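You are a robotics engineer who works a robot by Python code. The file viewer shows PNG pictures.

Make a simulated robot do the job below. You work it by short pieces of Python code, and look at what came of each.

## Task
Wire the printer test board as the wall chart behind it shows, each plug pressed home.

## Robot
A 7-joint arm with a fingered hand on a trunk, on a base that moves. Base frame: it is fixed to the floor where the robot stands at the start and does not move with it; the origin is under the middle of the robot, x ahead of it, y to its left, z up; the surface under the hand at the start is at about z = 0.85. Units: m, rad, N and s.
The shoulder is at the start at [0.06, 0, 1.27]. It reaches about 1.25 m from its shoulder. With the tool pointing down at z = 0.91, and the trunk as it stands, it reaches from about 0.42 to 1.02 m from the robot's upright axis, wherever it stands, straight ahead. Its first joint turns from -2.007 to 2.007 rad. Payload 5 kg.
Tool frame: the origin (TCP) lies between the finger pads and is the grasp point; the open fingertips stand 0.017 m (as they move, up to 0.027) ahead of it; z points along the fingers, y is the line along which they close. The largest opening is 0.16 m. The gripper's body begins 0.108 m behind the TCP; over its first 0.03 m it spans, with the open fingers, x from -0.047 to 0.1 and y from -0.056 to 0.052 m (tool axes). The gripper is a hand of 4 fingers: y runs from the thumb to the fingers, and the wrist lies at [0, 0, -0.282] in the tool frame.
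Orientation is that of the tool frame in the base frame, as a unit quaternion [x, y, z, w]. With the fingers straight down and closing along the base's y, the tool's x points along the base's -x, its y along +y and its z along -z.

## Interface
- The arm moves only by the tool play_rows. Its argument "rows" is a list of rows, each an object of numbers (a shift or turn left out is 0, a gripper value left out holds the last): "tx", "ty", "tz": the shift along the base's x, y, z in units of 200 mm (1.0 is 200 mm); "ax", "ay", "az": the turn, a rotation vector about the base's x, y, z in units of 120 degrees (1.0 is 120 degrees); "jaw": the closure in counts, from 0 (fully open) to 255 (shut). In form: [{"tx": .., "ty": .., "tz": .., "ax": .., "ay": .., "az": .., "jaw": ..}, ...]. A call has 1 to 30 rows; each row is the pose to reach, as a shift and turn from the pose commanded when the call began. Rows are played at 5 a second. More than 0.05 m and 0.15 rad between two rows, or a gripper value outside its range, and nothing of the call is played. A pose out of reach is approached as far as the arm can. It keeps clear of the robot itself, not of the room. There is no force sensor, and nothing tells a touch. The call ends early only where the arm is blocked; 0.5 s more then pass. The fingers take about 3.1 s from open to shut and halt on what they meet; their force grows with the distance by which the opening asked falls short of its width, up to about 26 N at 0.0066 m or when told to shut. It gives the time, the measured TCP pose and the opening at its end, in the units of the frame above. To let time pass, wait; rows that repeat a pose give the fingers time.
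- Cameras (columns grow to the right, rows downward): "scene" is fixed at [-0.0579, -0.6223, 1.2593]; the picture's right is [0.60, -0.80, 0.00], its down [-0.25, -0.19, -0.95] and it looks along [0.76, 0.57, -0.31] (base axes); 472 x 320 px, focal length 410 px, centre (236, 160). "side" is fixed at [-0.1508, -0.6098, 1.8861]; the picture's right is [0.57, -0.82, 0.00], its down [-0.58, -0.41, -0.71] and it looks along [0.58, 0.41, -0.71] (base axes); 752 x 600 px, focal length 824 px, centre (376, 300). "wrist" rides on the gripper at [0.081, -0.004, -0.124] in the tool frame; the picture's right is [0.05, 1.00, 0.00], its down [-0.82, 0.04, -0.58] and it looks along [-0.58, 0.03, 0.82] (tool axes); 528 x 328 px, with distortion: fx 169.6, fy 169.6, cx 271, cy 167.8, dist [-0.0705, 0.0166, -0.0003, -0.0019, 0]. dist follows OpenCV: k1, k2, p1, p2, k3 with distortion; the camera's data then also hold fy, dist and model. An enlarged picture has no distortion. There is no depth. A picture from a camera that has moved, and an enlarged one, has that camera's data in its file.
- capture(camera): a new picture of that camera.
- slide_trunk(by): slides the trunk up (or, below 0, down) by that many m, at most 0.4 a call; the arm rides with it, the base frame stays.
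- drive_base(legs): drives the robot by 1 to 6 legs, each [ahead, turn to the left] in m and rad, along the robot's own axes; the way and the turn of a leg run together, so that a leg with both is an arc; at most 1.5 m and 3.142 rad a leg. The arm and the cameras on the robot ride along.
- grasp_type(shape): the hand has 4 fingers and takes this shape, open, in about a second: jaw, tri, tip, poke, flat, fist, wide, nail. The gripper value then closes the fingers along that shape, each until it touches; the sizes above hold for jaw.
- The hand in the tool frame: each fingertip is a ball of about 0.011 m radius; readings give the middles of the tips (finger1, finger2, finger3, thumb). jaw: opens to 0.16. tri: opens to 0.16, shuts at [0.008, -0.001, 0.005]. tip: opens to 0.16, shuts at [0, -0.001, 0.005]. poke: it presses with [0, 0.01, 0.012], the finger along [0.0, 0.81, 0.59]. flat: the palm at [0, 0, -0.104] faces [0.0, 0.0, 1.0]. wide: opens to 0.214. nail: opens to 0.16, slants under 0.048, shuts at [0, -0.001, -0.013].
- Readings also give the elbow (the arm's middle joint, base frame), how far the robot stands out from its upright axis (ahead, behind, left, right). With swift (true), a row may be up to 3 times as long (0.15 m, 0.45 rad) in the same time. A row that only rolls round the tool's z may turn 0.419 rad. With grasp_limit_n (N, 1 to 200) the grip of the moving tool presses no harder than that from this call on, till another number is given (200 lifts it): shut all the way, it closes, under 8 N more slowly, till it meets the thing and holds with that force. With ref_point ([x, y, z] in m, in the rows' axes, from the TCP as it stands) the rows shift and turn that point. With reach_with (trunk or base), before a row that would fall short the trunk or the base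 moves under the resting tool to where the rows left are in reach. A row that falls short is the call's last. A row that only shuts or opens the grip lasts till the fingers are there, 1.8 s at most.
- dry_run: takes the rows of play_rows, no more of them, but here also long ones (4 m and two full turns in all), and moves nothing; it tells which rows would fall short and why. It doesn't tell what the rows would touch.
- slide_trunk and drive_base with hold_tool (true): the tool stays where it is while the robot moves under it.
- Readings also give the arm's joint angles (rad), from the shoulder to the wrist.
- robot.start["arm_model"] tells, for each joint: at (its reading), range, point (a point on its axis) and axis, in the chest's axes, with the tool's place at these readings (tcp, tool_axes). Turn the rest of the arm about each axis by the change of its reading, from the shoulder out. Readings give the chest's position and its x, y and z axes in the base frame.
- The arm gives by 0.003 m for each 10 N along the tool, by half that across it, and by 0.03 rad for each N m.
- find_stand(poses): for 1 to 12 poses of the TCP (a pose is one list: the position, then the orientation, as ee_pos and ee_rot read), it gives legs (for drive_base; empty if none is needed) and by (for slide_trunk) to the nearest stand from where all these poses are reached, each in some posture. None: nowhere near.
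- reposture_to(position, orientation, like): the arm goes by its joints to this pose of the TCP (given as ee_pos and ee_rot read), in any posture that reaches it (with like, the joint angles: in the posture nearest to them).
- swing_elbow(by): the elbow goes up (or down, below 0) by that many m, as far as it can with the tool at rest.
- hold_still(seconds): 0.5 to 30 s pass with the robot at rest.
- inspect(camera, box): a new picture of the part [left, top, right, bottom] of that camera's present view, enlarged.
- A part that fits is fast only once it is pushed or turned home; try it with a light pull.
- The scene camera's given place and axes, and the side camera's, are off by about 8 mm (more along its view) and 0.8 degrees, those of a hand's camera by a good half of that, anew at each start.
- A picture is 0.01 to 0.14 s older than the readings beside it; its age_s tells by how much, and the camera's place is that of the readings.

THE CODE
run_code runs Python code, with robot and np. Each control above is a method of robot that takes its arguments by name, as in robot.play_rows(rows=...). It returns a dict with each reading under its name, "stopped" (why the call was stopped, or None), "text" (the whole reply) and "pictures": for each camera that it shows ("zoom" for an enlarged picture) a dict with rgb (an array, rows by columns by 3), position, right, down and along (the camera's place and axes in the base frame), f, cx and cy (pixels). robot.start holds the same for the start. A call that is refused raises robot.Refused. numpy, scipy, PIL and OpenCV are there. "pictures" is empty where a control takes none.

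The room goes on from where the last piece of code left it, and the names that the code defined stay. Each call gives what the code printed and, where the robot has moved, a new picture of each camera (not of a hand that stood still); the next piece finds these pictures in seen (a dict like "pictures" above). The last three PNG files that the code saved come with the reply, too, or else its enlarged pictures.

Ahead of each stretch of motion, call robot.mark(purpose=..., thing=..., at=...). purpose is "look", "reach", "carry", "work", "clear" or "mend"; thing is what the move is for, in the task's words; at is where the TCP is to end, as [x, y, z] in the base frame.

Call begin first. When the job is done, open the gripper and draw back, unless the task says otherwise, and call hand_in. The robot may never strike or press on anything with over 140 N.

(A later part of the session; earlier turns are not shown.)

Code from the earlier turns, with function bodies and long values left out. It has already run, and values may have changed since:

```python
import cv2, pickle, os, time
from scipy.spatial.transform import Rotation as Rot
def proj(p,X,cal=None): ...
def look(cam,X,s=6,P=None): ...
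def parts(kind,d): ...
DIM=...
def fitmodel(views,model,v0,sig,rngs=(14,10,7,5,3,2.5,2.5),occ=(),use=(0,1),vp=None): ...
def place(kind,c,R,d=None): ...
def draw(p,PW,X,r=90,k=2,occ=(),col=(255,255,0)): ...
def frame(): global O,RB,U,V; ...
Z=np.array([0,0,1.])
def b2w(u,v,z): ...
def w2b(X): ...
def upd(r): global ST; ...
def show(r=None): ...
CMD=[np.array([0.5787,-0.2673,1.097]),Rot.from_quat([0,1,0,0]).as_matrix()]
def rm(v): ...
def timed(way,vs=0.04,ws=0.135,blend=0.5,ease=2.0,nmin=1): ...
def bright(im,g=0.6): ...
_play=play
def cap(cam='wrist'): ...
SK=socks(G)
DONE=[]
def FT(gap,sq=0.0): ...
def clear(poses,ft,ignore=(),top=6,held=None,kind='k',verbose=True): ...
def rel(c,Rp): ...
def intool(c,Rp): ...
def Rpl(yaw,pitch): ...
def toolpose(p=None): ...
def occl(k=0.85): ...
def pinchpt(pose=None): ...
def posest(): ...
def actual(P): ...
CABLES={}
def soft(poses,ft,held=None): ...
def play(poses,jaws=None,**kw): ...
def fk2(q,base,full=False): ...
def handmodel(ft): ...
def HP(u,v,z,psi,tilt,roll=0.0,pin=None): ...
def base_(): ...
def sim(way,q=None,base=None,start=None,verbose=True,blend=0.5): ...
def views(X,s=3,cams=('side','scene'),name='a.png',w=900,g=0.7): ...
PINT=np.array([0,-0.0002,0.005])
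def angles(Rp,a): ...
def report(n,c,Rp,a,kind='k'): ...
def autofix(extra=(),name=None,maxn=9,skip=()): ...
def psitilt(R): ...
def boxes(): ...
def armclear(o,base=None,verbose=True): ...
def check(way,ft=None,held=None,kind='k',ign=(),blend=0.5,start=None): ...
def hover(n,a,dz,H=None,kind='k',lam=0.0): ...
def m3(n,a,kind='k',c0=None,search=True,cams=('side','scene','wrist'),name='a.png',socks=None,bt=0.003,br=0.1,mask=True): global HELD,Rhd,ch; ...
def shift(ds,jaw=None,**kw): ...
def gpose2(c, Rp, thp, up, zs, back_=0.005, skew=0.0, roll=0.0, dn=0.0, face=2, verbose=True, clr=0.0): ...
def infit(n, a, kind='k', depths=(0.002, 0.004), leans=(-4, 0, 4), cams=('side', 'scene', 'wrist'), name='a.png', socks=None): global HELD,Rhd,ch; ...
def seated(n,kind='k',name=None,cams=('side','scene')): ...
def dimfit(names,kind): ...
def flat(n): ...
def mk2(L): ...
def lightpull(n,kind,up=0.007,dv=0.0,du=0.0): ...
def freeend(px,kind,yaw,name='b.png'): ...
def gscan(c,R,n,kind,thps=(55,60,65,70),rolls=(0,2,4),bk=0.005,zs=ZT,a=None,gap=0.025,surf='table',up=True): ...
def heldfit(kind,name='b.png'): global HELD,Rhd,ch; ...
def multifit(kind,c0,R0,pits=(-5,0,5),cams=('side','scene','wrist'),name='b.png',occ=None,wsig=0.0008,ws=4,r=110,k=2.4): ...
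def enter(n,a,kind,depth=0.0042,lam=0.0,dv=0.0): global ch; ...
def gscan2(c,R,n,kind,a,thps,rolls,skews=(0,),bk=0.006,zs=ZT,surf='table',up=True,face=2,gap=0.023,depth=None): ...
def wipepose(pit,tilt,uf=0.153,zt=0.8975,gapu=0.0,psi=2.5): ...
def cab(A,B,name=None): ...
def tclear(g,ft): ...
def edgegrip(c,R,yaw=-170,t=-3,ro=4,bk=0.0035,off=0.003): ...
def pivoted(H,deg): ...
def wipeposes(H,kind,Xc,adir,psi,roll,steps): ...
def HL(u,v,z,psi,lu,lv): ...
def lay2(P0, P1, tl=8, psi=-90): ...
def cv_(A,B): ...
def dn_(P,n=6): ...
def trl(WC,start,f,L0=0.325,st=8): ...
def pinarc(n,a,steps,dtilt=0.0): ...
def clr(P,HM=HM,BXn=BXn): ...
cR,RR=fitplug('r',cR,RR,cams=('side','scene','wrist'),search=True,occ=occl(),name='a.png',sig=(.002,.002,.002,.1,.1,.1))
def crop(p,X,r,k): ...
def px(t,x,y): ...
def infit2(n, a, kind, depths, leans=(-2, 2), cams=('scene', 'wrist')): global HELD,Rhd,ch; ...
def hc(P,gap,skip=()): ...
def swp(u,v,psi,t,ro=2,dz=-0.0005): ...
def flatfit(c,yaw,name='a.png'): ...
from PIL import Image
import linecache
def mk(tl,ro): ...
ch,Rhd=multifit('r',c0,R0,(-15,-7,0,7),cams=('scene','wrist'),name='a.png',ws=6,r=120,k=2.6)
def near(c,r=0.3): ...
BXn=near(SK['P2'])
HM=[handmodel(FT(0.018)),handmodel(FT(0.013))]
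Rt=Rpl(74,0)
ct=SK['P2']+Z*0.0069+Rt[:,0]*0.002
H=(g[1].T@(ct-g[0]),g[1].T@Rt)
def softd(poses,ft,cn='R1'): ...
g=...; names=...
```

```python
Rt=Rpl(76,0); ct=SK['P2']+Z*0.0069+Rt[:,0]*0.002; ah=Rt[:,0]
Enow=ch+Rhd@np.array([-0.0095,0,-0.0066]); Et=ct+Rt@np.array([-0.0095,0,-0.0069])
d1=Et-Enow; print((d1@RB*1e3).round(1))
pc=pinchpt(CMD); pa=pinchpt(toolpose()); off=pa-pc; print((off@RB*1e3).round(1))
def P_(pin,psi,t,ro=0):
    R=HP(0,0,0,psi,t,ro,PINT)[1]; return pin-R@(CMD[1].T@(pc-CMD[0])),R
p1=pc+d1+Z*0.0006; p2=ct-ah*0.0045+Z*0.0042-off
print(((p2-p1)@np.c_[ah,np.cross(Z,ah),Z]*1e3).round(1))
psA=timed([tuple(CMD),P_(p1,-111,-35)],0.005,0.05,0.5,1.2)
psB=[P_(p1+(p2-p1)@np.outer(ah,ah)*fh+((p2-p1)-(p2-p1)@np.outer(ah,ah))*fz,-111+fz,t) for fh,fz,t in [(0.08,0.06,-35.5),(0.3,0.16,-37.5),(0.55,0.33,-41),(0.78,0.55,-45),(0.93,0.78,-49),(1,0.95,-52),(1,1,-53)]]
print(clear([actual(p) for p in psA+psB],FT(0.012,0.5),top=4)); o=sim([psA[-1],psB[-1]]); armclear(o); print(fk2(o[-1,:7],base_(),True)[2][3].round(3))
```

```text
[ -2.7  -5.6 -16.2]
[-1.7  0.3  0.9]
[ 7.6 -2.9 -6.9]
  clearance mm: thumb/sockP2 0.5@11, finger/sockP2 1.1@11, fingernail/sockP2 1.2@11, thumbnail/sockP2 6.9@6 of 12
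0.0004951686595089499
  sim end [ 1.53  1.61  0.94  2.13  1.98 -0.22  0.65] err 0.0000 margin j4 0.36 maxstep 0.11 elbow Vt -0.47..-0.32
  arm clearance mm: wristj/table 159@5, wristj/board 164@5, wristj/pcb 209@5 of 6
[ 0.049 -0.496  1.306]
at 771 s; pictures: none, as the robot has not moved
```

```python
for ps_,ro,t in [(-110,0,-53),(-110,-4,-53),(-110,4,-53),(-104,0,-53),(-104,-4,-53),(-116,0,-53),(-116,-4,-53),(-110,0,-46)]:
    A=P_(p1,(ps_-112)/2,-35,ro/2); B=P_(p2,ps_,t,ro); o=sim([A,B],verbose=False); el=fk2(o[-1,:7],base_(),True)[2][3]
    s='%d %d %d '%(ps_,ro,t)+str(o[-1,:7].round(2))+str(el.round(2))+' tr %.1f'%np.abs(np.diff(o[:,:7],axis=0)).sum()
    Hh=(B[1].T@(ct-B[0]),B[1].T@Rt); Ph=hover('P2',rm(Z*np.radians(-16))@V,0.0045,Hh,'r',lam=11)
    o2=sim([B,(B[0]+Z*0.02,B[1]),HL(-0.006,-0.156,0.935,-110,6,-22),HL(-0.003,-0.15,0.93,-106,2,6),Ph],o[-1,:7],verbose=False); print(s,'| back',o2[-1,:7].round(2),'tr %.1f'%np.abs(np.diff(o2[:,:7],axis=0)).sum())
```

```text
-110 0 -53 [ 1.53  1.61  0.94  2.13  1.98 -0.22  0.65][ 0.05 -0.5   1.31] tr 2.1 | back [ 0.34  1.02  0.49  1.99  1.91 -0.91  1.73] tr 4.6
-110 -4 -53 [ 1.51  1.58  0.9   2.16  1.81 -0.14  0.77][ 0.06 -0.5   1.32] tr 2.2 | back [ 0.4   1.05  0.56  2.01  1.8  -0.98  1.76] tr 4.5
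-110 4 -53 [ 1.53  1.63  0.96  2.1   2.08 -0.29  0.6 ][ 0.05 -0.49  1.29] tr 2.0 | back [ 0.34  1.01  0.47  1.97  1.98 -0.9   1.72] tr 4.6
-104 0 -53 [ 1.55  1.67  1.    2.08  2.08 -0.38  0.47][ 0.04 -0.49  1.28] tr 2.4 | back [ 0.38  1.04  0.51  1.94  2.01 -0.94  1.56] tr 4.6
-104 -4 -53 [ 1.56  1.66  0.99  2.1   2.   -0.33  0.49][ 0.04 -0.49  1.28] tr 2.6 | back [ 0.39  1.04  0.53  1.97  1.93 -0.95  1.57] tr 4.6
-116 0 -53 [1.39 1.44 0.77 2.18 1.86 0.1  0.92][ 0.11 -0.48  1.39] tr 1.5 | back [ 0.31  1.01  0.47  2.03  1.8  -0.9   1.91] tr 4.7
-116 -4 -53 [1.23 1.31 0.61 2.21 1.91 0.34 0.92][ 0.18 -0.45  1.44] tr 1.1 | back [ 0.31  1.02  0.49  2.05  1.73 -0.93  1.92] tr 5.0
-110 0 -46 [ 1.34  1.39  0.81  2.16  1.99 -0.06  0.81][ 0.14 -0.48  1.41] tr 1.2 | back [ 0.23  1.04  0.4   1.92  2.01 -0.98  1.69] tr 4.5
at 771 s; pictures: none, as the robot has not moved
```

```python
psA=timed([tuple(CMD),P_(p1,-112,-35)],0.005,0.05,0.5,1.2)
hv=(p2-p1)@np.outer(ah,ah)
psB=[P_(p1+hv*fh+((p2-p1)-hv)*fz,-112-2*fz,t,-0.7*fz) for fh,fz,t in [(0.08,0.06,-35.5),(0.3,0.16,-37.5),(0.55,0.33,-41),(0.78,0.55,-45),(0.93,0.78,-49),(1,0.95,-52),(1,1,-53)]]
assert clear([actual(p) for p in psA+psB],FT(0.012,0.5),top=4)>-0.0005
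robot.mark(purpose='carry',thing='red plug onto P2, to take a deeper grip',at=psB[-1][0].tolist())
r=_play(psA); r=play(psB,255,grasp_limit_n=1.5); show()
views(ct,6,cams=('side','scene','wrist'),w=700)
```

```text
clearance mm: fingernail/sockP2 0.2@11, thumb/sockP2 0.5@11, finger/sockP2 0.7@11, thumbnail/sockP2 6.9@6 of 12
t 773.6 stop None pos [0.5084, -0.0855, 0.8982] rot [-0.37, 0.816, 0.178, 0.406] gap 0.0143
 tips [[0.0305, 0.1149, -0.007], [-0.0001, 0.0185, 0.0061], [-0.0302, 0.1172, -0.0088], [-0.0003, -0.0188, 0.004]]
 q [1.438, 1.489, 0.826, 2.171, 1.929, -0.005, 0.794] elbow [0.0905, -0.4911, 1.3651]
at 774 s; pictures: scene, wrist, side, a.png
```

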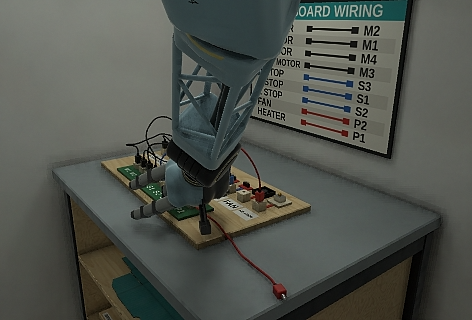

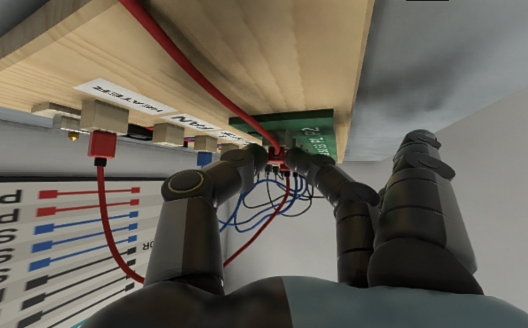

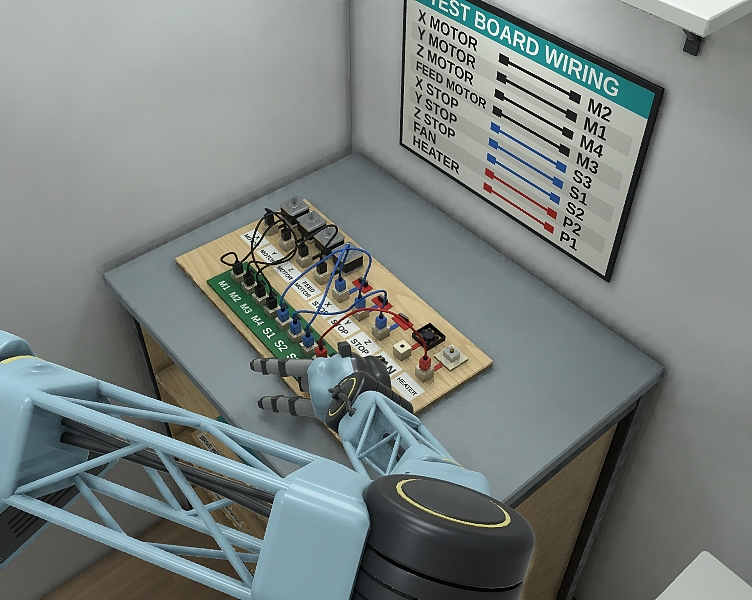

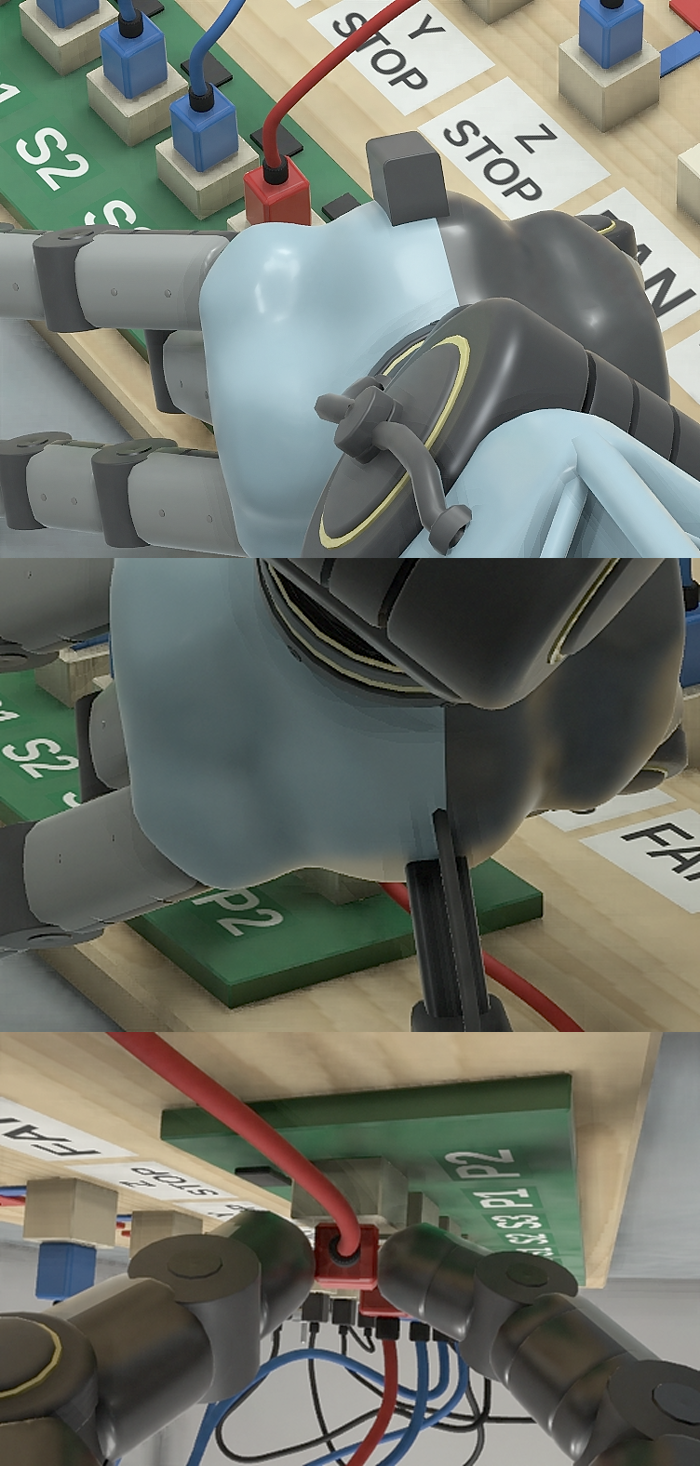

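```python
autofix(maxn=4,skip=('P2',))
v=look('wrist',ct,6); occ=occl(); res=[]
for dx in (-0.003,0,0.003):
  for pit in (0,-8):
    def m(w): return place('r',ct+ah*(dx+w[0])+np.cross(Z,ah)*w[1]+Z*w[2],Rpl(68,pit)@rm(w[3:6]))
    w,sd,inl=fitmodel([v],m,np.zeros(6),[.004,.002,.001,.05,.1,.1],(6,4,3,2.5,2.5),occ=occ,use=(0,2))
    c_=ct+ah*(dx+w[0])+np.cross(Z,ah)*w[1]+Z*w[2]; R_=Rpl(68,pit)@rm(w[3:6]); res.append((inl[0][0]*inl[0][1],c_,R_)); print(w2b(c_).round(4),Rot.from_matrix(RB.T@R_).as_euler('ZYX',degrees=True).round(1),inl,(sd[:3]*1e3).round(1)); rel(c_,R_)
s,cR,RR=max(res,key=lambda x:x[0])
Image.fromarray(np.hstack([bright(draw(v,place('r',cR,RR),cR,130,3,occ),0.7),bright(draw(v,place('r',cR+Z*0.1,RR),cR,130,3,occ),0.6)])).save('a.png')
```

```text
no socket for wrist fix
[ 0.0014 -0.1399  0.8917] [69.9  1.5 -2.5] [(147, 0.53)] [0.8 0.2 0.1]
  finger, thumb in plug frame [-3.6 18.   6. ] [ -7.8 -19.1   6.1]
[ 0.0013 -0.1394  0.8916] [72.6 -7.3 -1. ] [(163, 0.47)] [1.3 0.1 0.2]
  finger, thumb in plug frame [-2.3 18.   6.1] [ -7.9 -18.9   8. ]
[ 0.0015 -0.1397  0.8917] [70.   1.4 -2.5] [(147, 0.55)] [0.8 0.2 0.1]
  finger, thumb in plug frame [-3.8 18.   6.1] [ -8.  -19.1   6.1]
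[ 0.0012 -0.1398  0.8922] [71.8 -3.1 -1.4] [(157, 0.55)] [0.8 0.1 0.1]
  finger, thumb in plug frame [-2.6 18.   5.4] [ -7.9 -19.    6.6]
[ 0.0012 -0.1396  0.8932] [71.6  3.8 -1.1] [(144, 0.71)] [0.6 0.1 0.1]
  finger, thumb in plug frame [-3.4 18.   4. ] [ -8.7 -18.9   4.7]
[ 0.0011 -0.1399  0.8929] [72.1 -8.7 -1.2] [(163, 0.59)] [0.8 0.1 0.1]
  finger, thumb in plug frame [-2.  18.   4.9] [ -7.2 -18.9   6.7]
at 774 s; pictures: a.png
```

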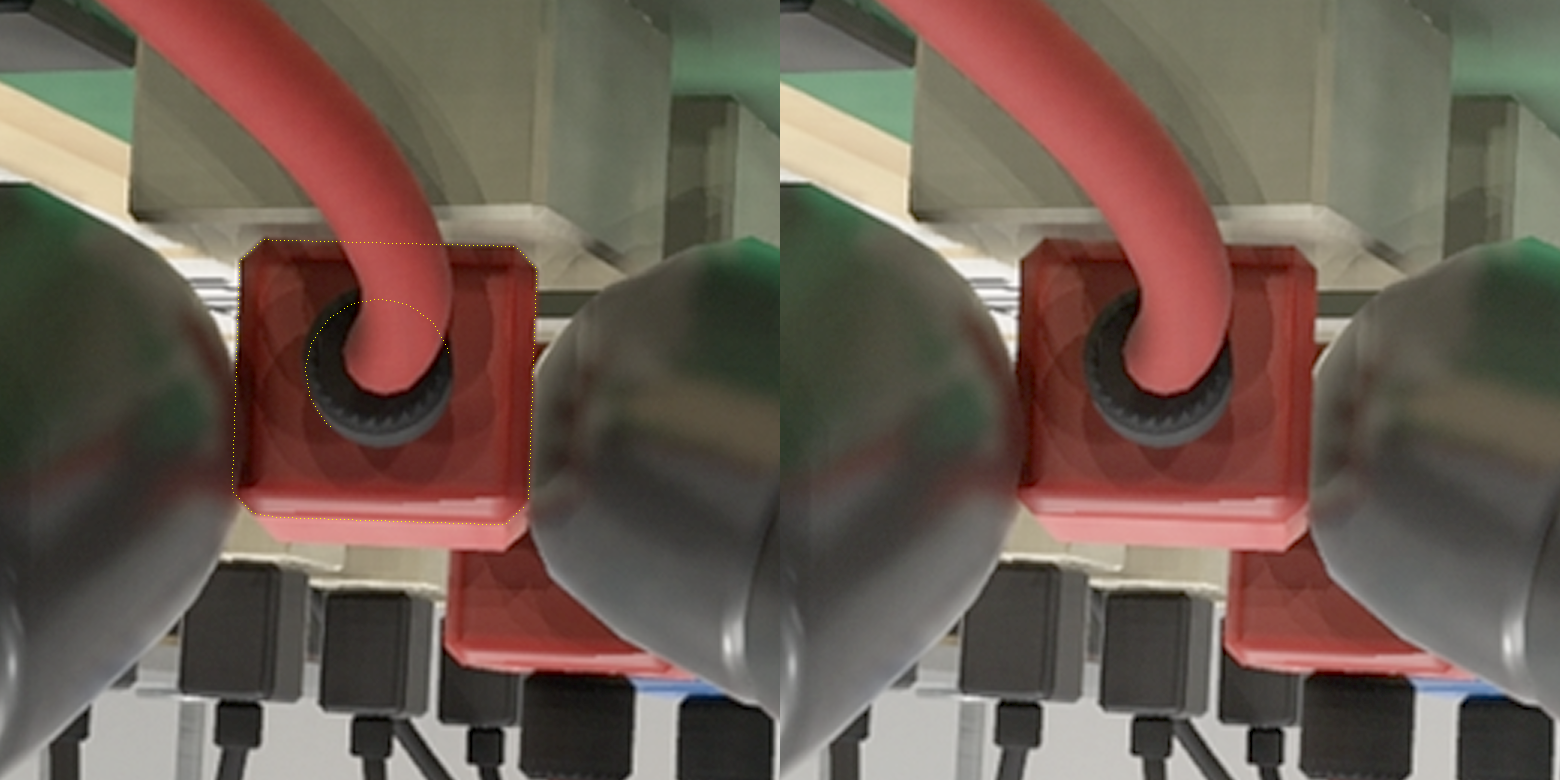

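```python
cR=b2w(0.0012,-0.1400,0.8926); RR=Rpl(69,-1); rel(cR,RR); HELD=intool(cR,RR); print('thetap',np.degrees(np.arcsin(HELD[1][2,0])),HELD[1][:,0])
aR=rm(Z*np.radians(-14))@V; Ph=hover('P2',aR,0.006,HELD,'r',lam=13); print(np.round(psitilt(Ph[1]),1),w2b(pinchpt(Ph)).round(4))
p0,R0=CMD[0].copy(),CMD[1].copy()
for lu,lv in [(6,-22),(10,-20),(0,-22)]:
    W=[(p0+Z*0.018,R0),HL(-0.004,-0.152,0.928,-112,lu,lv),HL(-0.002,-0.148,0.927,-108,2,6),Ph]; r=check(W,FT(0.013,1),held=HELD,kind='r'); print(r); o=sim(W,verbose=False); print(o[::4,:7].round(2),'tr %.1f'%np.abs(np.diff(o[:,:7],axis=0)).sum())
```

```text
finger, thumb in plug frame [-3.5 18.1  4.5] [ -7.  -19.1   6.4]
thetap 51.53496159914843 [-0.6198  0.0528  0.783 ]
[-104.1   25.3   -3.1] [-0.0012 -0.1441  0.9182]
  clearance mm: fingernail/sockP2 2.3@0, HELD/sockP2 3.7@0, finger/sockP2 5.3@0, HELD/plugP1 5.8@0, thumb/sockP2 5.9@0, HELD/sockP1 9.7@0 of 52
  cables: ['B2 thumbPIP 7@51', 'R1 thumbprox -13@41']
  sim end [ 0.31  0.99  0.44  1.99  1.97 -0.86  1.61] err 0.0000 margin j4 0.37 maxstep 0.07 elbow Vt -0.45..-0.01
  arm clearance mm: fore/shelf 160@21, wristj/table 181@0, wristj/board 182@0 of 22
  dry 12 rows: every row is in reach
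(0.0023, 0.1596, True)
[[ 1.43  1.45  0.84  2.19  1.95 -0.02  0.81]
 [ 1.25  1.26  0.83  2.17  2.07 -0.17  0.95]
 [ 1.1   1.15  0.83  2.11  2.16 -0.4   1.05]
 [ 0.85  1.02  0.7   2.09  2.11 -0.49  1.25]
 [ 0.56  0.94  0.54  2.09  1.98 -0.57  1.51]
 [ 0.36  0.97  0.46  2.01  1.97 -0.8   1.6 ]] tr 4.4
  clearance mm: fingernail/sockP2 2.3@0, HELD/sockP2 3.8@0, finger/sockP2 5.3@0, HELD/plugP1 5.8@0, thumb/sockP2 5.9@0, HELD/sockP1 9.7@0 of 53
  cables: ['B2 thumbPIP 7@52', 'R1 thumbprox -13@42']
  sim end [ 0.34  1.01  0.48  1.99  1.95 -0.89  1.62] err 0.0000 margin j4 0.37 maxstep 0.08 elbow Vt -0.45..-0.02
  arm clearance mm: fore/shelf 159@22, wristj/table 181@0, wristj/board 182@0 of 23
  dry 12 rows: every row is in reach
(0.0023, 0.1588, True)
[[ 1.43  1.45  0.85  2.19  1.95 -0.02  0.81]
 [ 1.27  1.28  0.84  2.16  2.07 -0.19  0.94]
 [ 1.14  1.2   0.87  2.09  2.17 -0.45  1.01]
 [ 0.93  1.08  0.78  2.06  2.16 -0.57  1.18]
 [ 0.66  0.96  0.61  2.09  1.99 -0.58  1.47]
 [ 0.43  0.97  0.51  2.04  1.94 -0.77  1.61]] tr 4.5
  clearance mm: fingernail/sockP2 2.3@0, HELD/sockP2 3.8@0, finger/sockP2 5.3@0, HELD/plugP1 5.8@0, thumb/sockP2 5.9@0, HELD/sockP1 9.7@0 of 50
  cables: ['B2 thumbPIP 7@49', 'R1 thumbprox -14@39']
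  sim end [ 0.2   0.96  0.31  1.99  2.08 -0.77  1.55] err 0.0000 margin j4 0.36 maxstep 0.08 elbow Vt -0.45..0.03
  arm clearance mm: fore/shelf 164@20, wristj/table 182@0, wristj/board 183@0 of 21
  dry 11 rows: every row is in reach
(0.0023, 0.1638, True)
[[ 1.42  1.44  0.84  2.19  1.95 -0.01  0.82]
 [ 1.18  1.18  0.75  2.19  2.09 -0.07  0.96]
 [ 0.97  1.03  0.68  2.16  2.17 -0.24  1.1 ]
 [ 0.67  0.92  0.52  2.13  2.14 -0.35  1.29]
 [ 0.4   0.89  0.38  2.08  2.09 -0.52  1.47]
 [ 0.2   0.96  0.31  1.99  2.08 -0.77  1.55]] tr 4.4
at 774 s; pictures: scene, wrist, side
```

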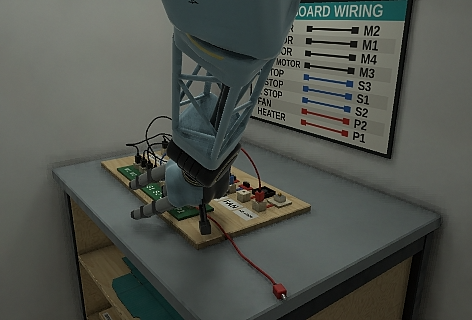

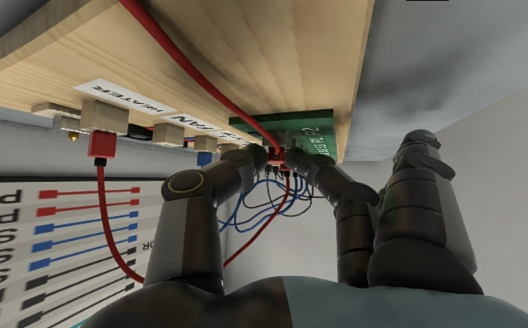

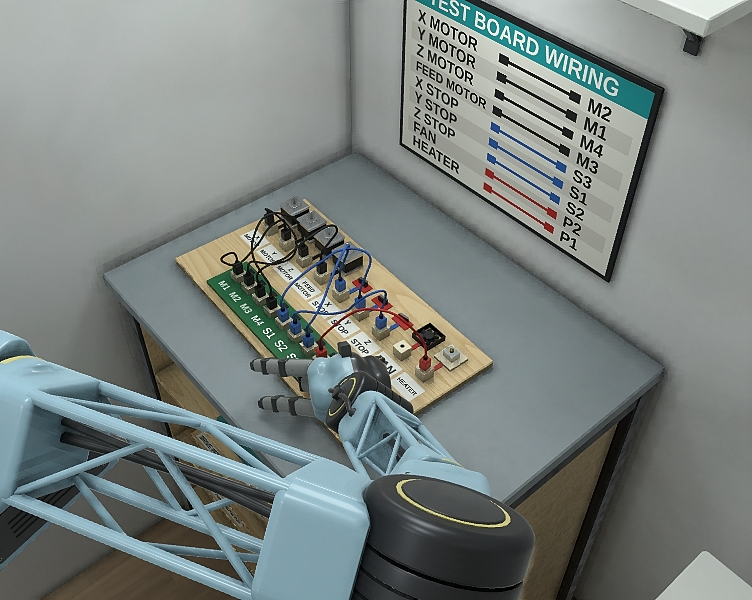

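```python
W=[(p0+Z*0.018,R0),HL(-0.004,-0.152,0.926,-112,6,-22),HL(-0.002,-0.148,0.925,-108,2,6),Ph]
robot.mark(purpose='carry',thing='red plug to P2',at=Ph[0].tolist())
ps=[(p0+Z*0.0003,R0),(p0+Z*0.001,R0)]+timed([(p0+Z*0.001,R0)]+W,0.014,0.105,0.5,2.0); print(len(ps))
play(ps,255,grasp_limit_n=8); show(); m3('P2',aR,'r',br=0.2,bt=0.004)
```

```text
19
t 777.8 stop None pos [0.5122, -0.0784, 0.9233] rot [-0.472, 0.853, -0.134, -0.177] gap 0.0125
 tips [[0.03, 0.1062, 0.0003], [-0.0001, 0.0159, 0.0065], [-0.0308, 0.0952, 0.005], [0.0005, -0.0158, 0.0032]]
 q [0.311, 0.988, 0.438, 1.993, 1.965, -0.859, 1.621] elbow [0.4174, -0.1155, 1.5911]
  wrist fix [-0.06 -0.6  -0.08] [ 0.06 -0.01  0.03] {'FAN': 0.0}
scores [np.float64(0.499)]
uvz [-0.0012 -0.1458  0.9135] yaw(board),pitch,roll [ 68.3  75.1 -10.9] low 0.8928 wcam [-0.1 -0.   0. ] sd [0.1  0.09 0.14] [0.6 0.3 0.4] [(63, 0.63), (55, 0.76), (130, 0.58)] 19s
  tip - slot (u,v,z) mm [0.75 2.9  7.6 ] side tilt -2.8 twist -2.9 lean 14.8 hand tilt 25.3
  finger, thumb in plug frame [-2.9 15.2  3.6] [ -6.6 -16.4   3.8]
at 778 s; pictures: scene, wrist, side, a.png
```

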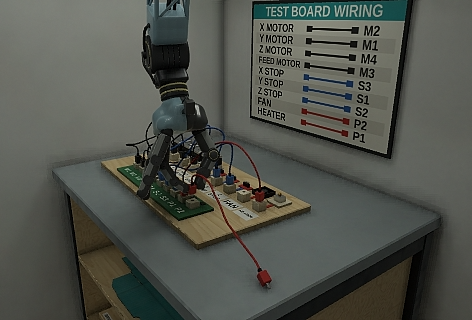

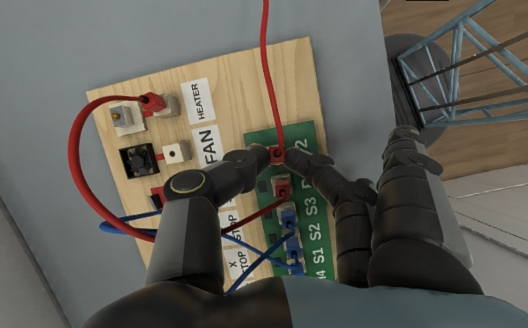

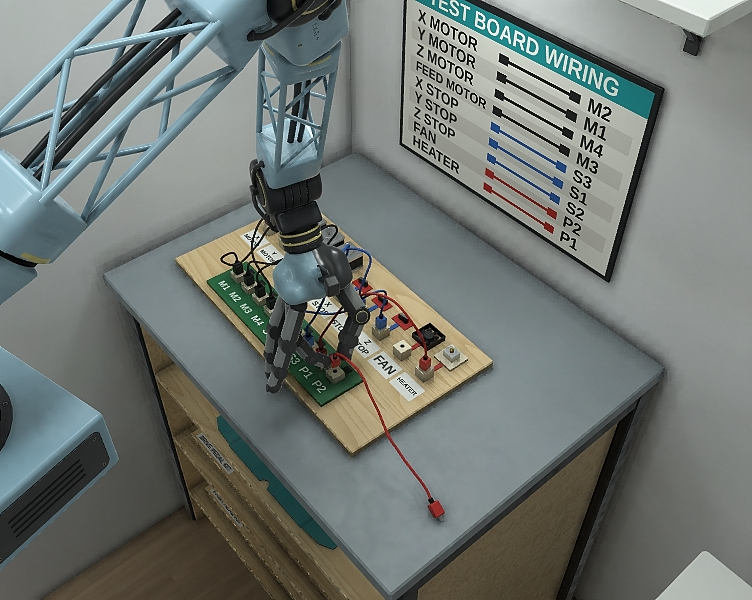

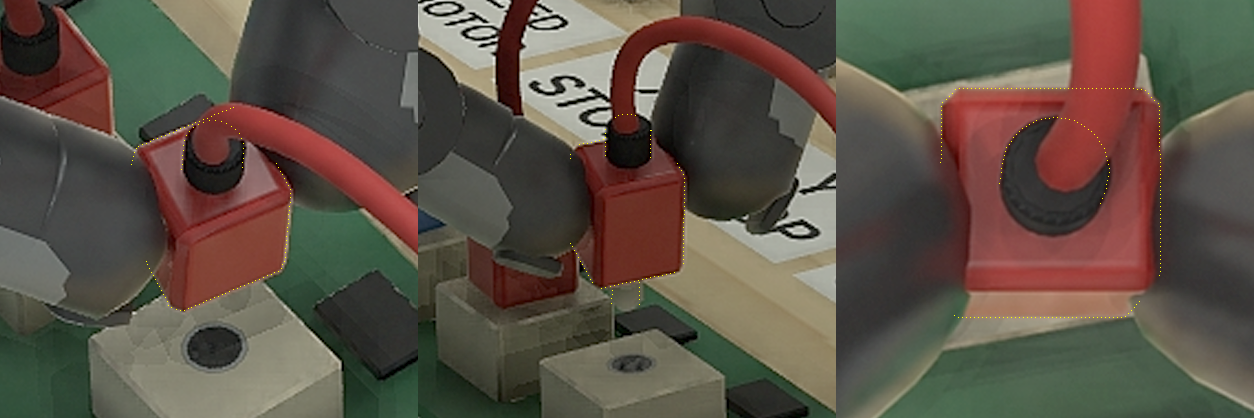

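```python
l0=angles(Rhd,aR)[2]
ps=pinarc('P2',aR,[(12,-4.6,0.0),(12,-2.0,0),(12,0.8,0),(12,3.2,0.1),(10,4.3,0.4),(6,4.8,0.6),(2,5.1,0.6),(0,5.3,0.5)],dtilt=12-l0)
print([((pinchpt(p)-pinchpt(CMD))@RB*1e3).round(1).tolist() for p in ps]); print(np.round(psitilt(ps[0][1]),1),np.round(psitilt(ps[-1][1]),1))
assert clear([actual(p) for p in ps],np.array(ST['fingertips']),top=3)>0
robot.mark(purpose='carry',thing='red plug into P2',at=ps[-1][0].tolist())
play([ps[0]]+ps[1:]); show(); infit('P2',aR,'r',depths=(0.003,0.005),leans=(-2,2,6))
```

```text
[[0.7, -1.5, -2.8], [0.7, -1.5, -5.4], [0.7, -1.5, -8.2], [0.8, -1.4, -10.6], [1.0, -0.3, -11.7], [1.5, 1.5, -12.2], [1.9, 3.1, -12.6], [2.1, 3.8, -12.9]]
[-106.9   28.1   -0.4] [-106.9   28.1   -0.4]
  clearance mm: fingernail/sockP2 4.4@7, finger/sockP2 8.5@7, finger/plugP1 10.7@7 of 8
t 779.7 stop None pos [0.5147, -0.0785, 0.9111] rot [-0.451, 0.858, -0.119, -0.216] gap 0.0122
 tips [[0.03, 0.1062, 0.0003], [-0.0001, 0.0159, 0.0065], [-0.0308, 0.0952, 0.005], [0.0005, -0.0158, 0.0032]]
 q [0.307, 1.047, 0.447, 1.909, 2.056, -0.942, 1.562] elbow [0.4301, -0.1184, 1.5661]
  wrist fix [-0.25  0.84 -0.13] [-0.07 -0.03 -0.05] {'FAN': 0.01}
  tip - slot (u,v,z) mm [ 0.01  0.06 -4.31] side tilt 0.9 twist 0.6 lean 3.5 hand tilt 28.1
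   [(63, 0.81), (51, 0.9), (137, 0.69)] [191, 191, 123, 113, 111, 109]
  finger, thumb in plug frame [-1.6 15.   3.9] [ -5.6 -16.7   3.9]
at 780 s; pictures: scene, wrist, side, a.png
```

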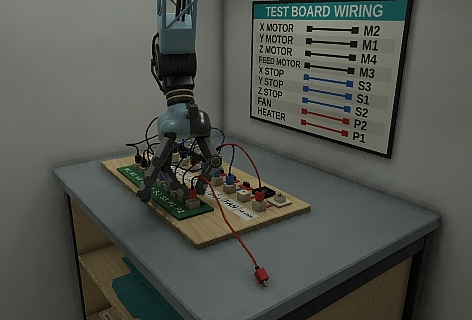

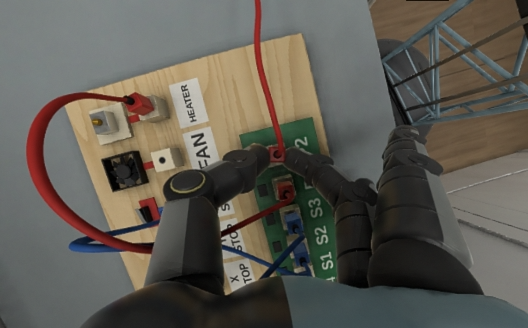

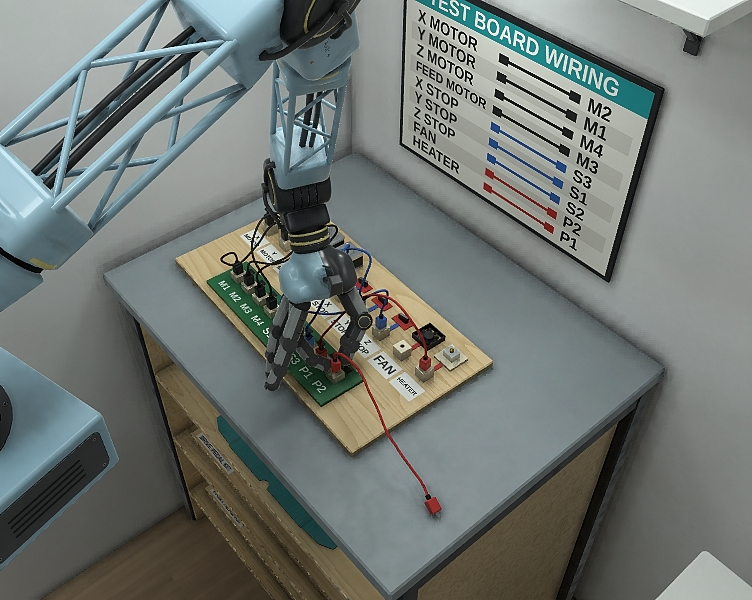

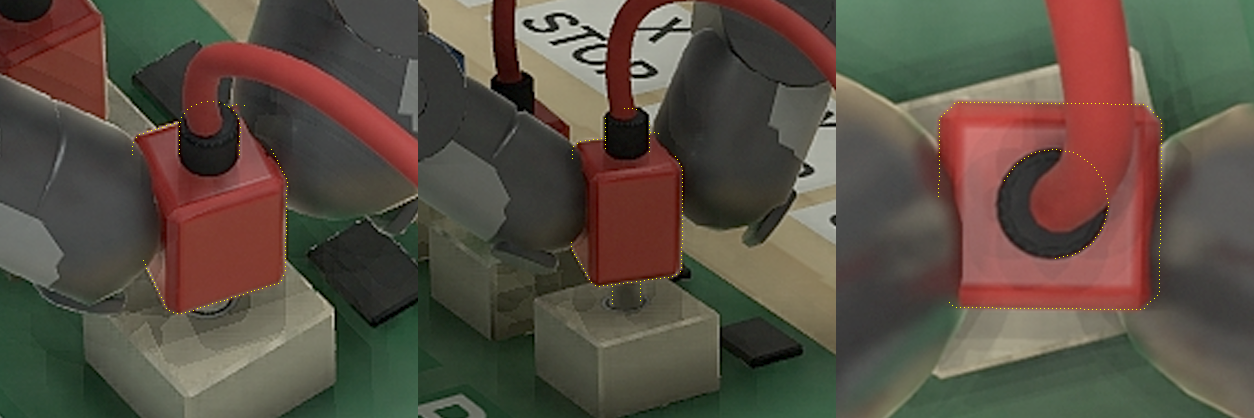

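```python
ft=np.array(ST['fingertips']); pa_,Ra_=toolpose()
for dz in (3,5,7):
    clear([(pa_+RB@np.array([0.4,1.4,-dz])*1e-3,Ra_)],ft,top=4)
```

```text
clearance mm: fingernail/sockP2 1.7@0, finger/sockP2 5.6@0, thumb/sockP2 8.1@0, finger/plugP1 10.5@0 of 1
  clearance mm: fingernail/sockP2 0.8@0, finger/sockP2 3.6@0, thumb/sockP2 6.2@0, fingerDIP/plugP1 10.2@0 of 1
  clearance mm: fingernail/sockP2 0.8@0, finger/sockP2 1.6@0, thumb/sockP2 4.4@0, thumbnail/sockP2 9.7@0 of 1
at 780 s; pictures: none, as the robot has not moved
```

```python
robot.mark(purpose='work',thing='press red plug into P2',at=(CMD[0]-Z*0.011).tolist())
shift([(0.05,0.4,-0.3),(0.1,1.0,-1.3),(0.1,1.3,-3.0),(0.1,1.3,-4.8),(0.1,1.2,-6.3),(0.1,1.2,-7.2)],255,grasp_limit_n=18); show()
infit('P2',aR,'r',depths=(0.006,0.008,0.0105),leans=(-2,2))
```

```text
t 781.6 stop None pos [0.5157, -0.0759, 0.9066] rot [-0.451, 0.858, -0.12, -0.216] gap 0.0114
 tips [[0.0301, 0.0997, 0.0017], [-0.0003, 0.0152, 0.0055], [-0.0299, 0.0953, 0.0035], [0.0005, -0.0158, 0.0032]]
 q [0.3, 1.058, 0.443, 1.902, 2.054, -0.942, 1.569] elbow [0.4348, -0.1146, 1.5616]
  wrist fix [0.06 0.08 0.04] [-0.01  0.01 -0.  ] {'FAN': 0.0}
  tip - slot (u,v,z) mm [-0.07  0.37 -7.58] side tilt 0.0 twist 0.9 lean -1.3 hand tilt 28.1
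   [(62, 0.81), (51, 0.9), (127, 0.58)] [169, 169, 127, 127, 112, 95]
  finger, thumb in plug frame [-2.3 14.5  4.3] [ -5.  -16.4   3.5]
at 782 s; pictures: scene, wrist, side, a.png
```

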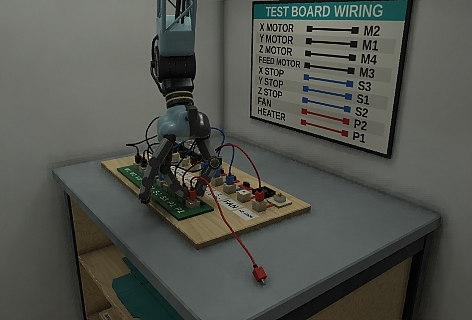

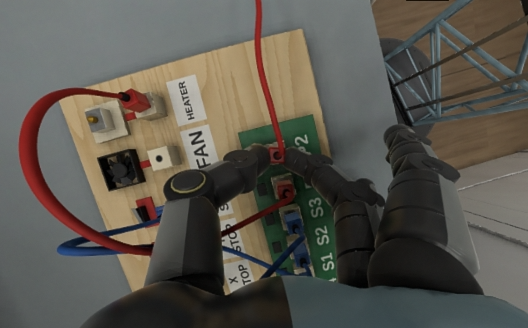

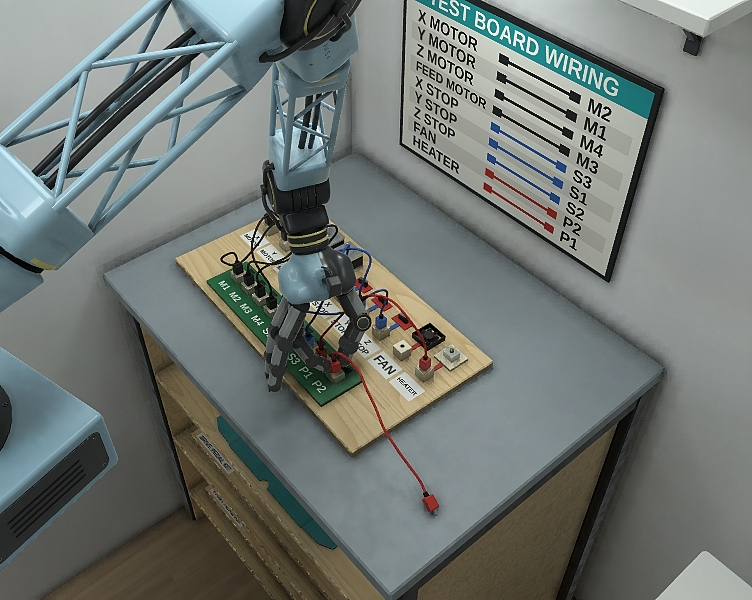

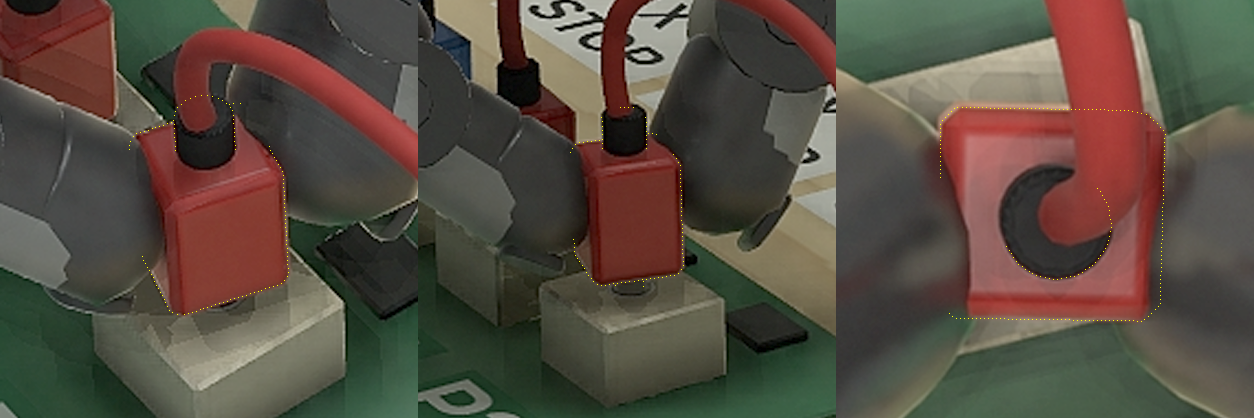

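```python
cap(); show(); print((posest()@RB*1e3).round(1)); report('P2',ch,Rhd,aR,'r'); print(DONE)
```

```text
t 781.6 stop None pos [0.5157, -0.0759, 0.9066] rot [-0.451, 0.858, -0.12, -0.216] gap 0.0114
 tips [[0.0301, 0.0997, 0.0017], [-0.0003, 0.0152, 0.0055], [-0.0299, 0.0953, 0.0035], [0.0005, -0.0158, 0.0032]]
 q [0.3, 1.058, 0.443, 1.902, 2.054, -0.942, 1.569] elbow [0.4348, -0.1146, 1.5616]
[-0.6 -1.   3.4]
  tip - slot (u,v,z) mm [-0.07  0.37 -7.58] side tilt 0.0 twist 0.9 lean -1.3 hand tilt 28.1
['M2', 'XM', 'M1', 'YM', 'M4', 'M3', 'FM', 'S1', 'YS', 'ZM', 'S2', 'ZS', 'S3', 'XS', 'P1', 'HEAT']
at 782 s; pictures: none, as the robot has not moved
```

```python
robot.mark(purpose='work',thing='press red plug home in P2',at=(CMD[0]-Z*0.0055).tolist())
shift([(0.0,-0.2,-0.5),(0.0,-0.4,-1.8),(0.0,-0.5,-3.4),(0.0,-0.5,-4.8),(0.0,-0.5,-5.5)],255,grasp_limit_n=21); show()
infit('P2',aR,'r',depths=(0.009,0.011),leans=(-2,1))
```

```text
t 782.9 stop None pos [0.5147, -0.0763, 0.9046] rot [-0.451, 0.858, -0.118, -0.217] gap 0.0121
 tips [[0.0301, 0.0944, 0.0048], [-0.0004, 0.0146, 0.0057], [-0.0299, 0.0953, 0.0035], [0.0005, -0.0158, 0.0032]]
 q [0.3, 1.063, 0.443, 1.897, 2.053, -0.942, 1.567] elbow [0.4362, -0.1155, 1.5578]
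  wrist fix [-0.55 -0.14 -0.38] [ 0.01 -0.07  0.01] {'FAN': 0.0}
  tip - slot (u,v,z) mm [  0.09   0.12 -10.59] side tilt -1.3 twist 0.8 lean -1.0 hand tilt 28.1
   [(63, 0.78), (49, 0.9), (121, 0.64)] [170, 170, 121, 121]
  finger, thumb in plug frame [-2.6 13.8  4.2] [ -4.8 -16.6   3.5]
at 783 s; pictures: scene, wrist, side, a.png
```

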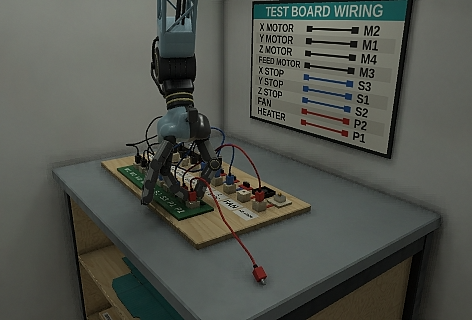

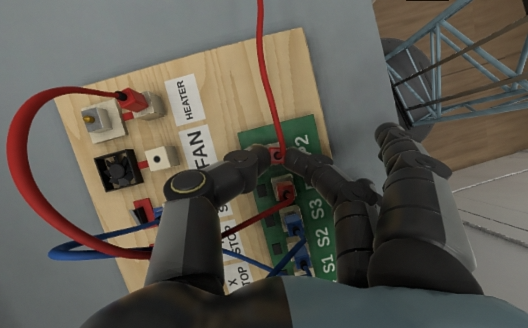

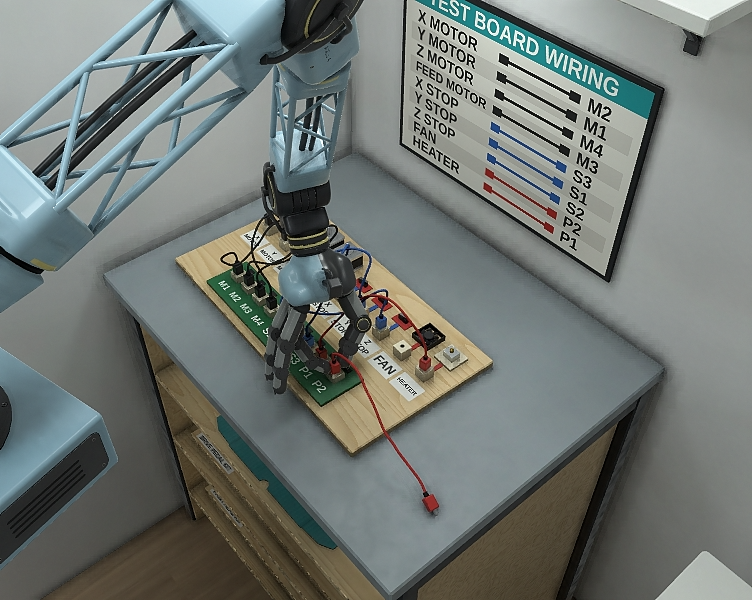

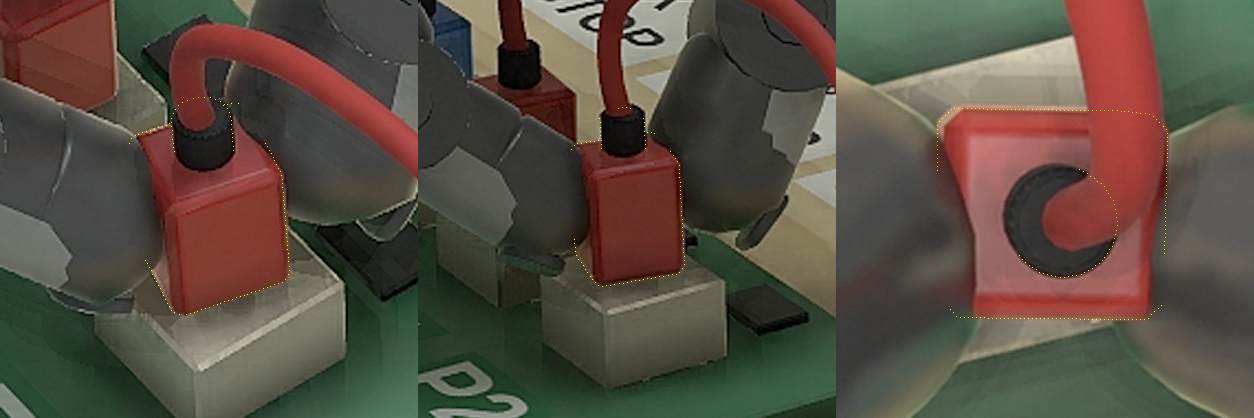

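```python
shift([(0.3,-0.1,-0.8),(0.6,-0.2,-1.7),(0.7,-0.2,-2.2)],255,grasp_limit_n=22); show()
infit('P2',aR,'r',depths=(0.0105,0.0113),leans=(-2,1)); print((posest()@RB*1e3).round(1))
```

```text
t 783.6 stop None pos [0.5148, -0.0764, 0.9043] rot [-0.452, 0.857, -0.119, -0.219] gap 0.0122
 tips [[0.0301, 0.0944, 0.0048], [-0.0004, 0.0146, 0.0057], [-0.0299, 0.0953, 0.0035], [-0.0001, -0.0149, 0.0031]]
 q [0.3, 1.066, 0.443, 1.894, 2.056, -0.946, 1.562] elbow [0.4333, -0.117, 1.5576]
  wrist fix [-0.44  0.41 -0.28] [-0.03 -0.05 -0.03] {'FAN': 0.0}
  tip - slot (u,v,z) mm [ -0.28   0.15 -10.78] side tilt -0.3 twist 0.7 lean -0.8 hand tilt 28.1
   [(61, 0.84), (50, 0.9), (129, 0.54)] [165, 165, 123, 123]
  finger, thumb in plug frame [-1.4 13.7  4.3] [ -3.9 -15.8   4.1]
[-1.2 -0.2  8.6]
at 784 s; pictures: scene, wrist, side, a.png
```

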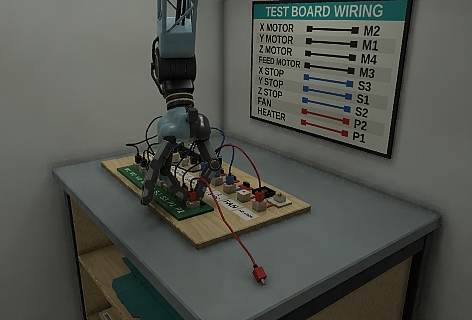

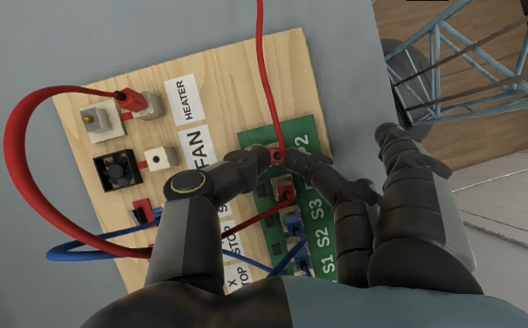

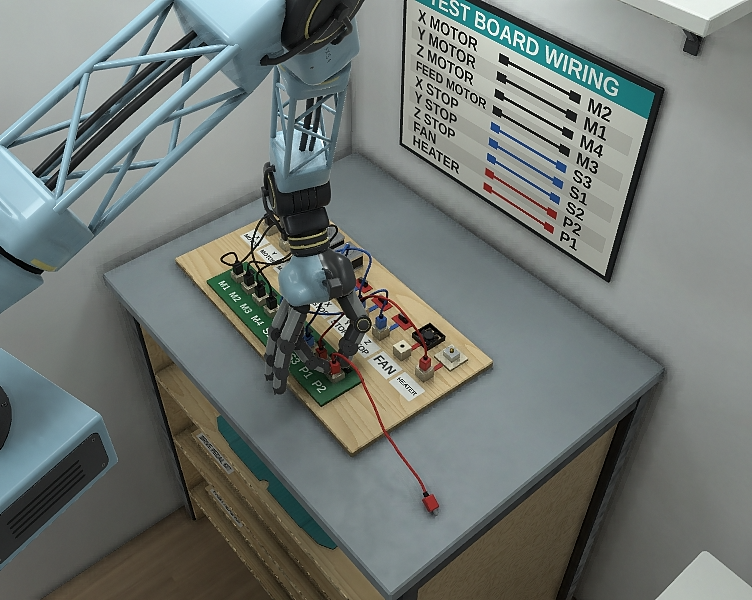

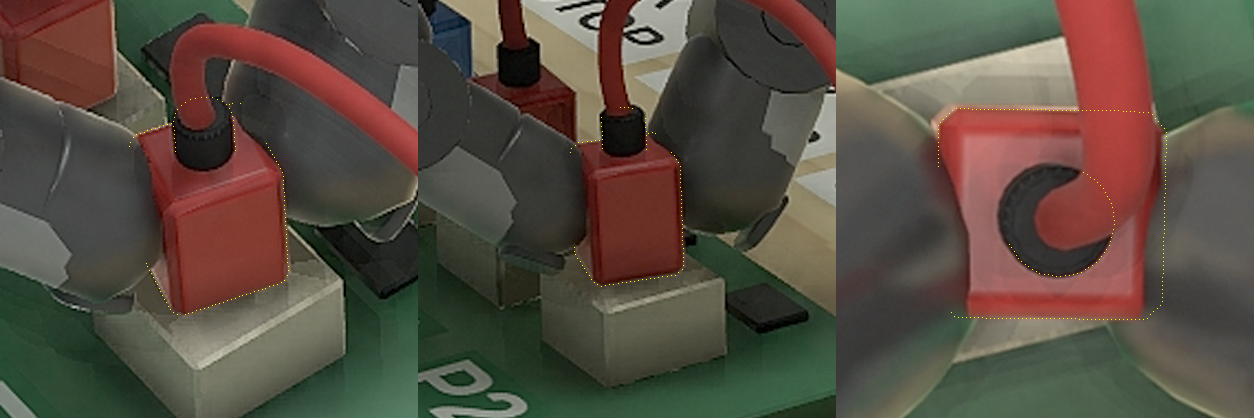

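```python
h,im=seated('P2','r'); h2,im2=seated('HEAT','r'); Image.fromarray(np.vstack([im,im2])).save('a.png')
v=look('scene',SK['P2']+V*0.018,6); uv=proj(v,SK['P2']+V*0.018)[0].astype(int); im=bright(v['rgb'],0.6)[max(0,uv[1]-130):uv[1]+90,max(0,uv[0]-130):uv[0]+130]; Image.fromarray(cv2.resize(im,None,fx=4,fy=4,interpolation=cv2.INTER_CUBIC)).save('b.png')
```

```text
  P2   proud 0.5 mm, foot off [-0.2  0.2], top leans u -1.3 v 0.3 deg [(57, 0.86), (48, 0.96)]
  HEAT proud 0.0 mm, foot off [0.1 0.2], top leans u -2.7 v -2.6 deg [(84, 0.99), (67, 0.99)]
at 784 s; pictures: a.png, b.png
```

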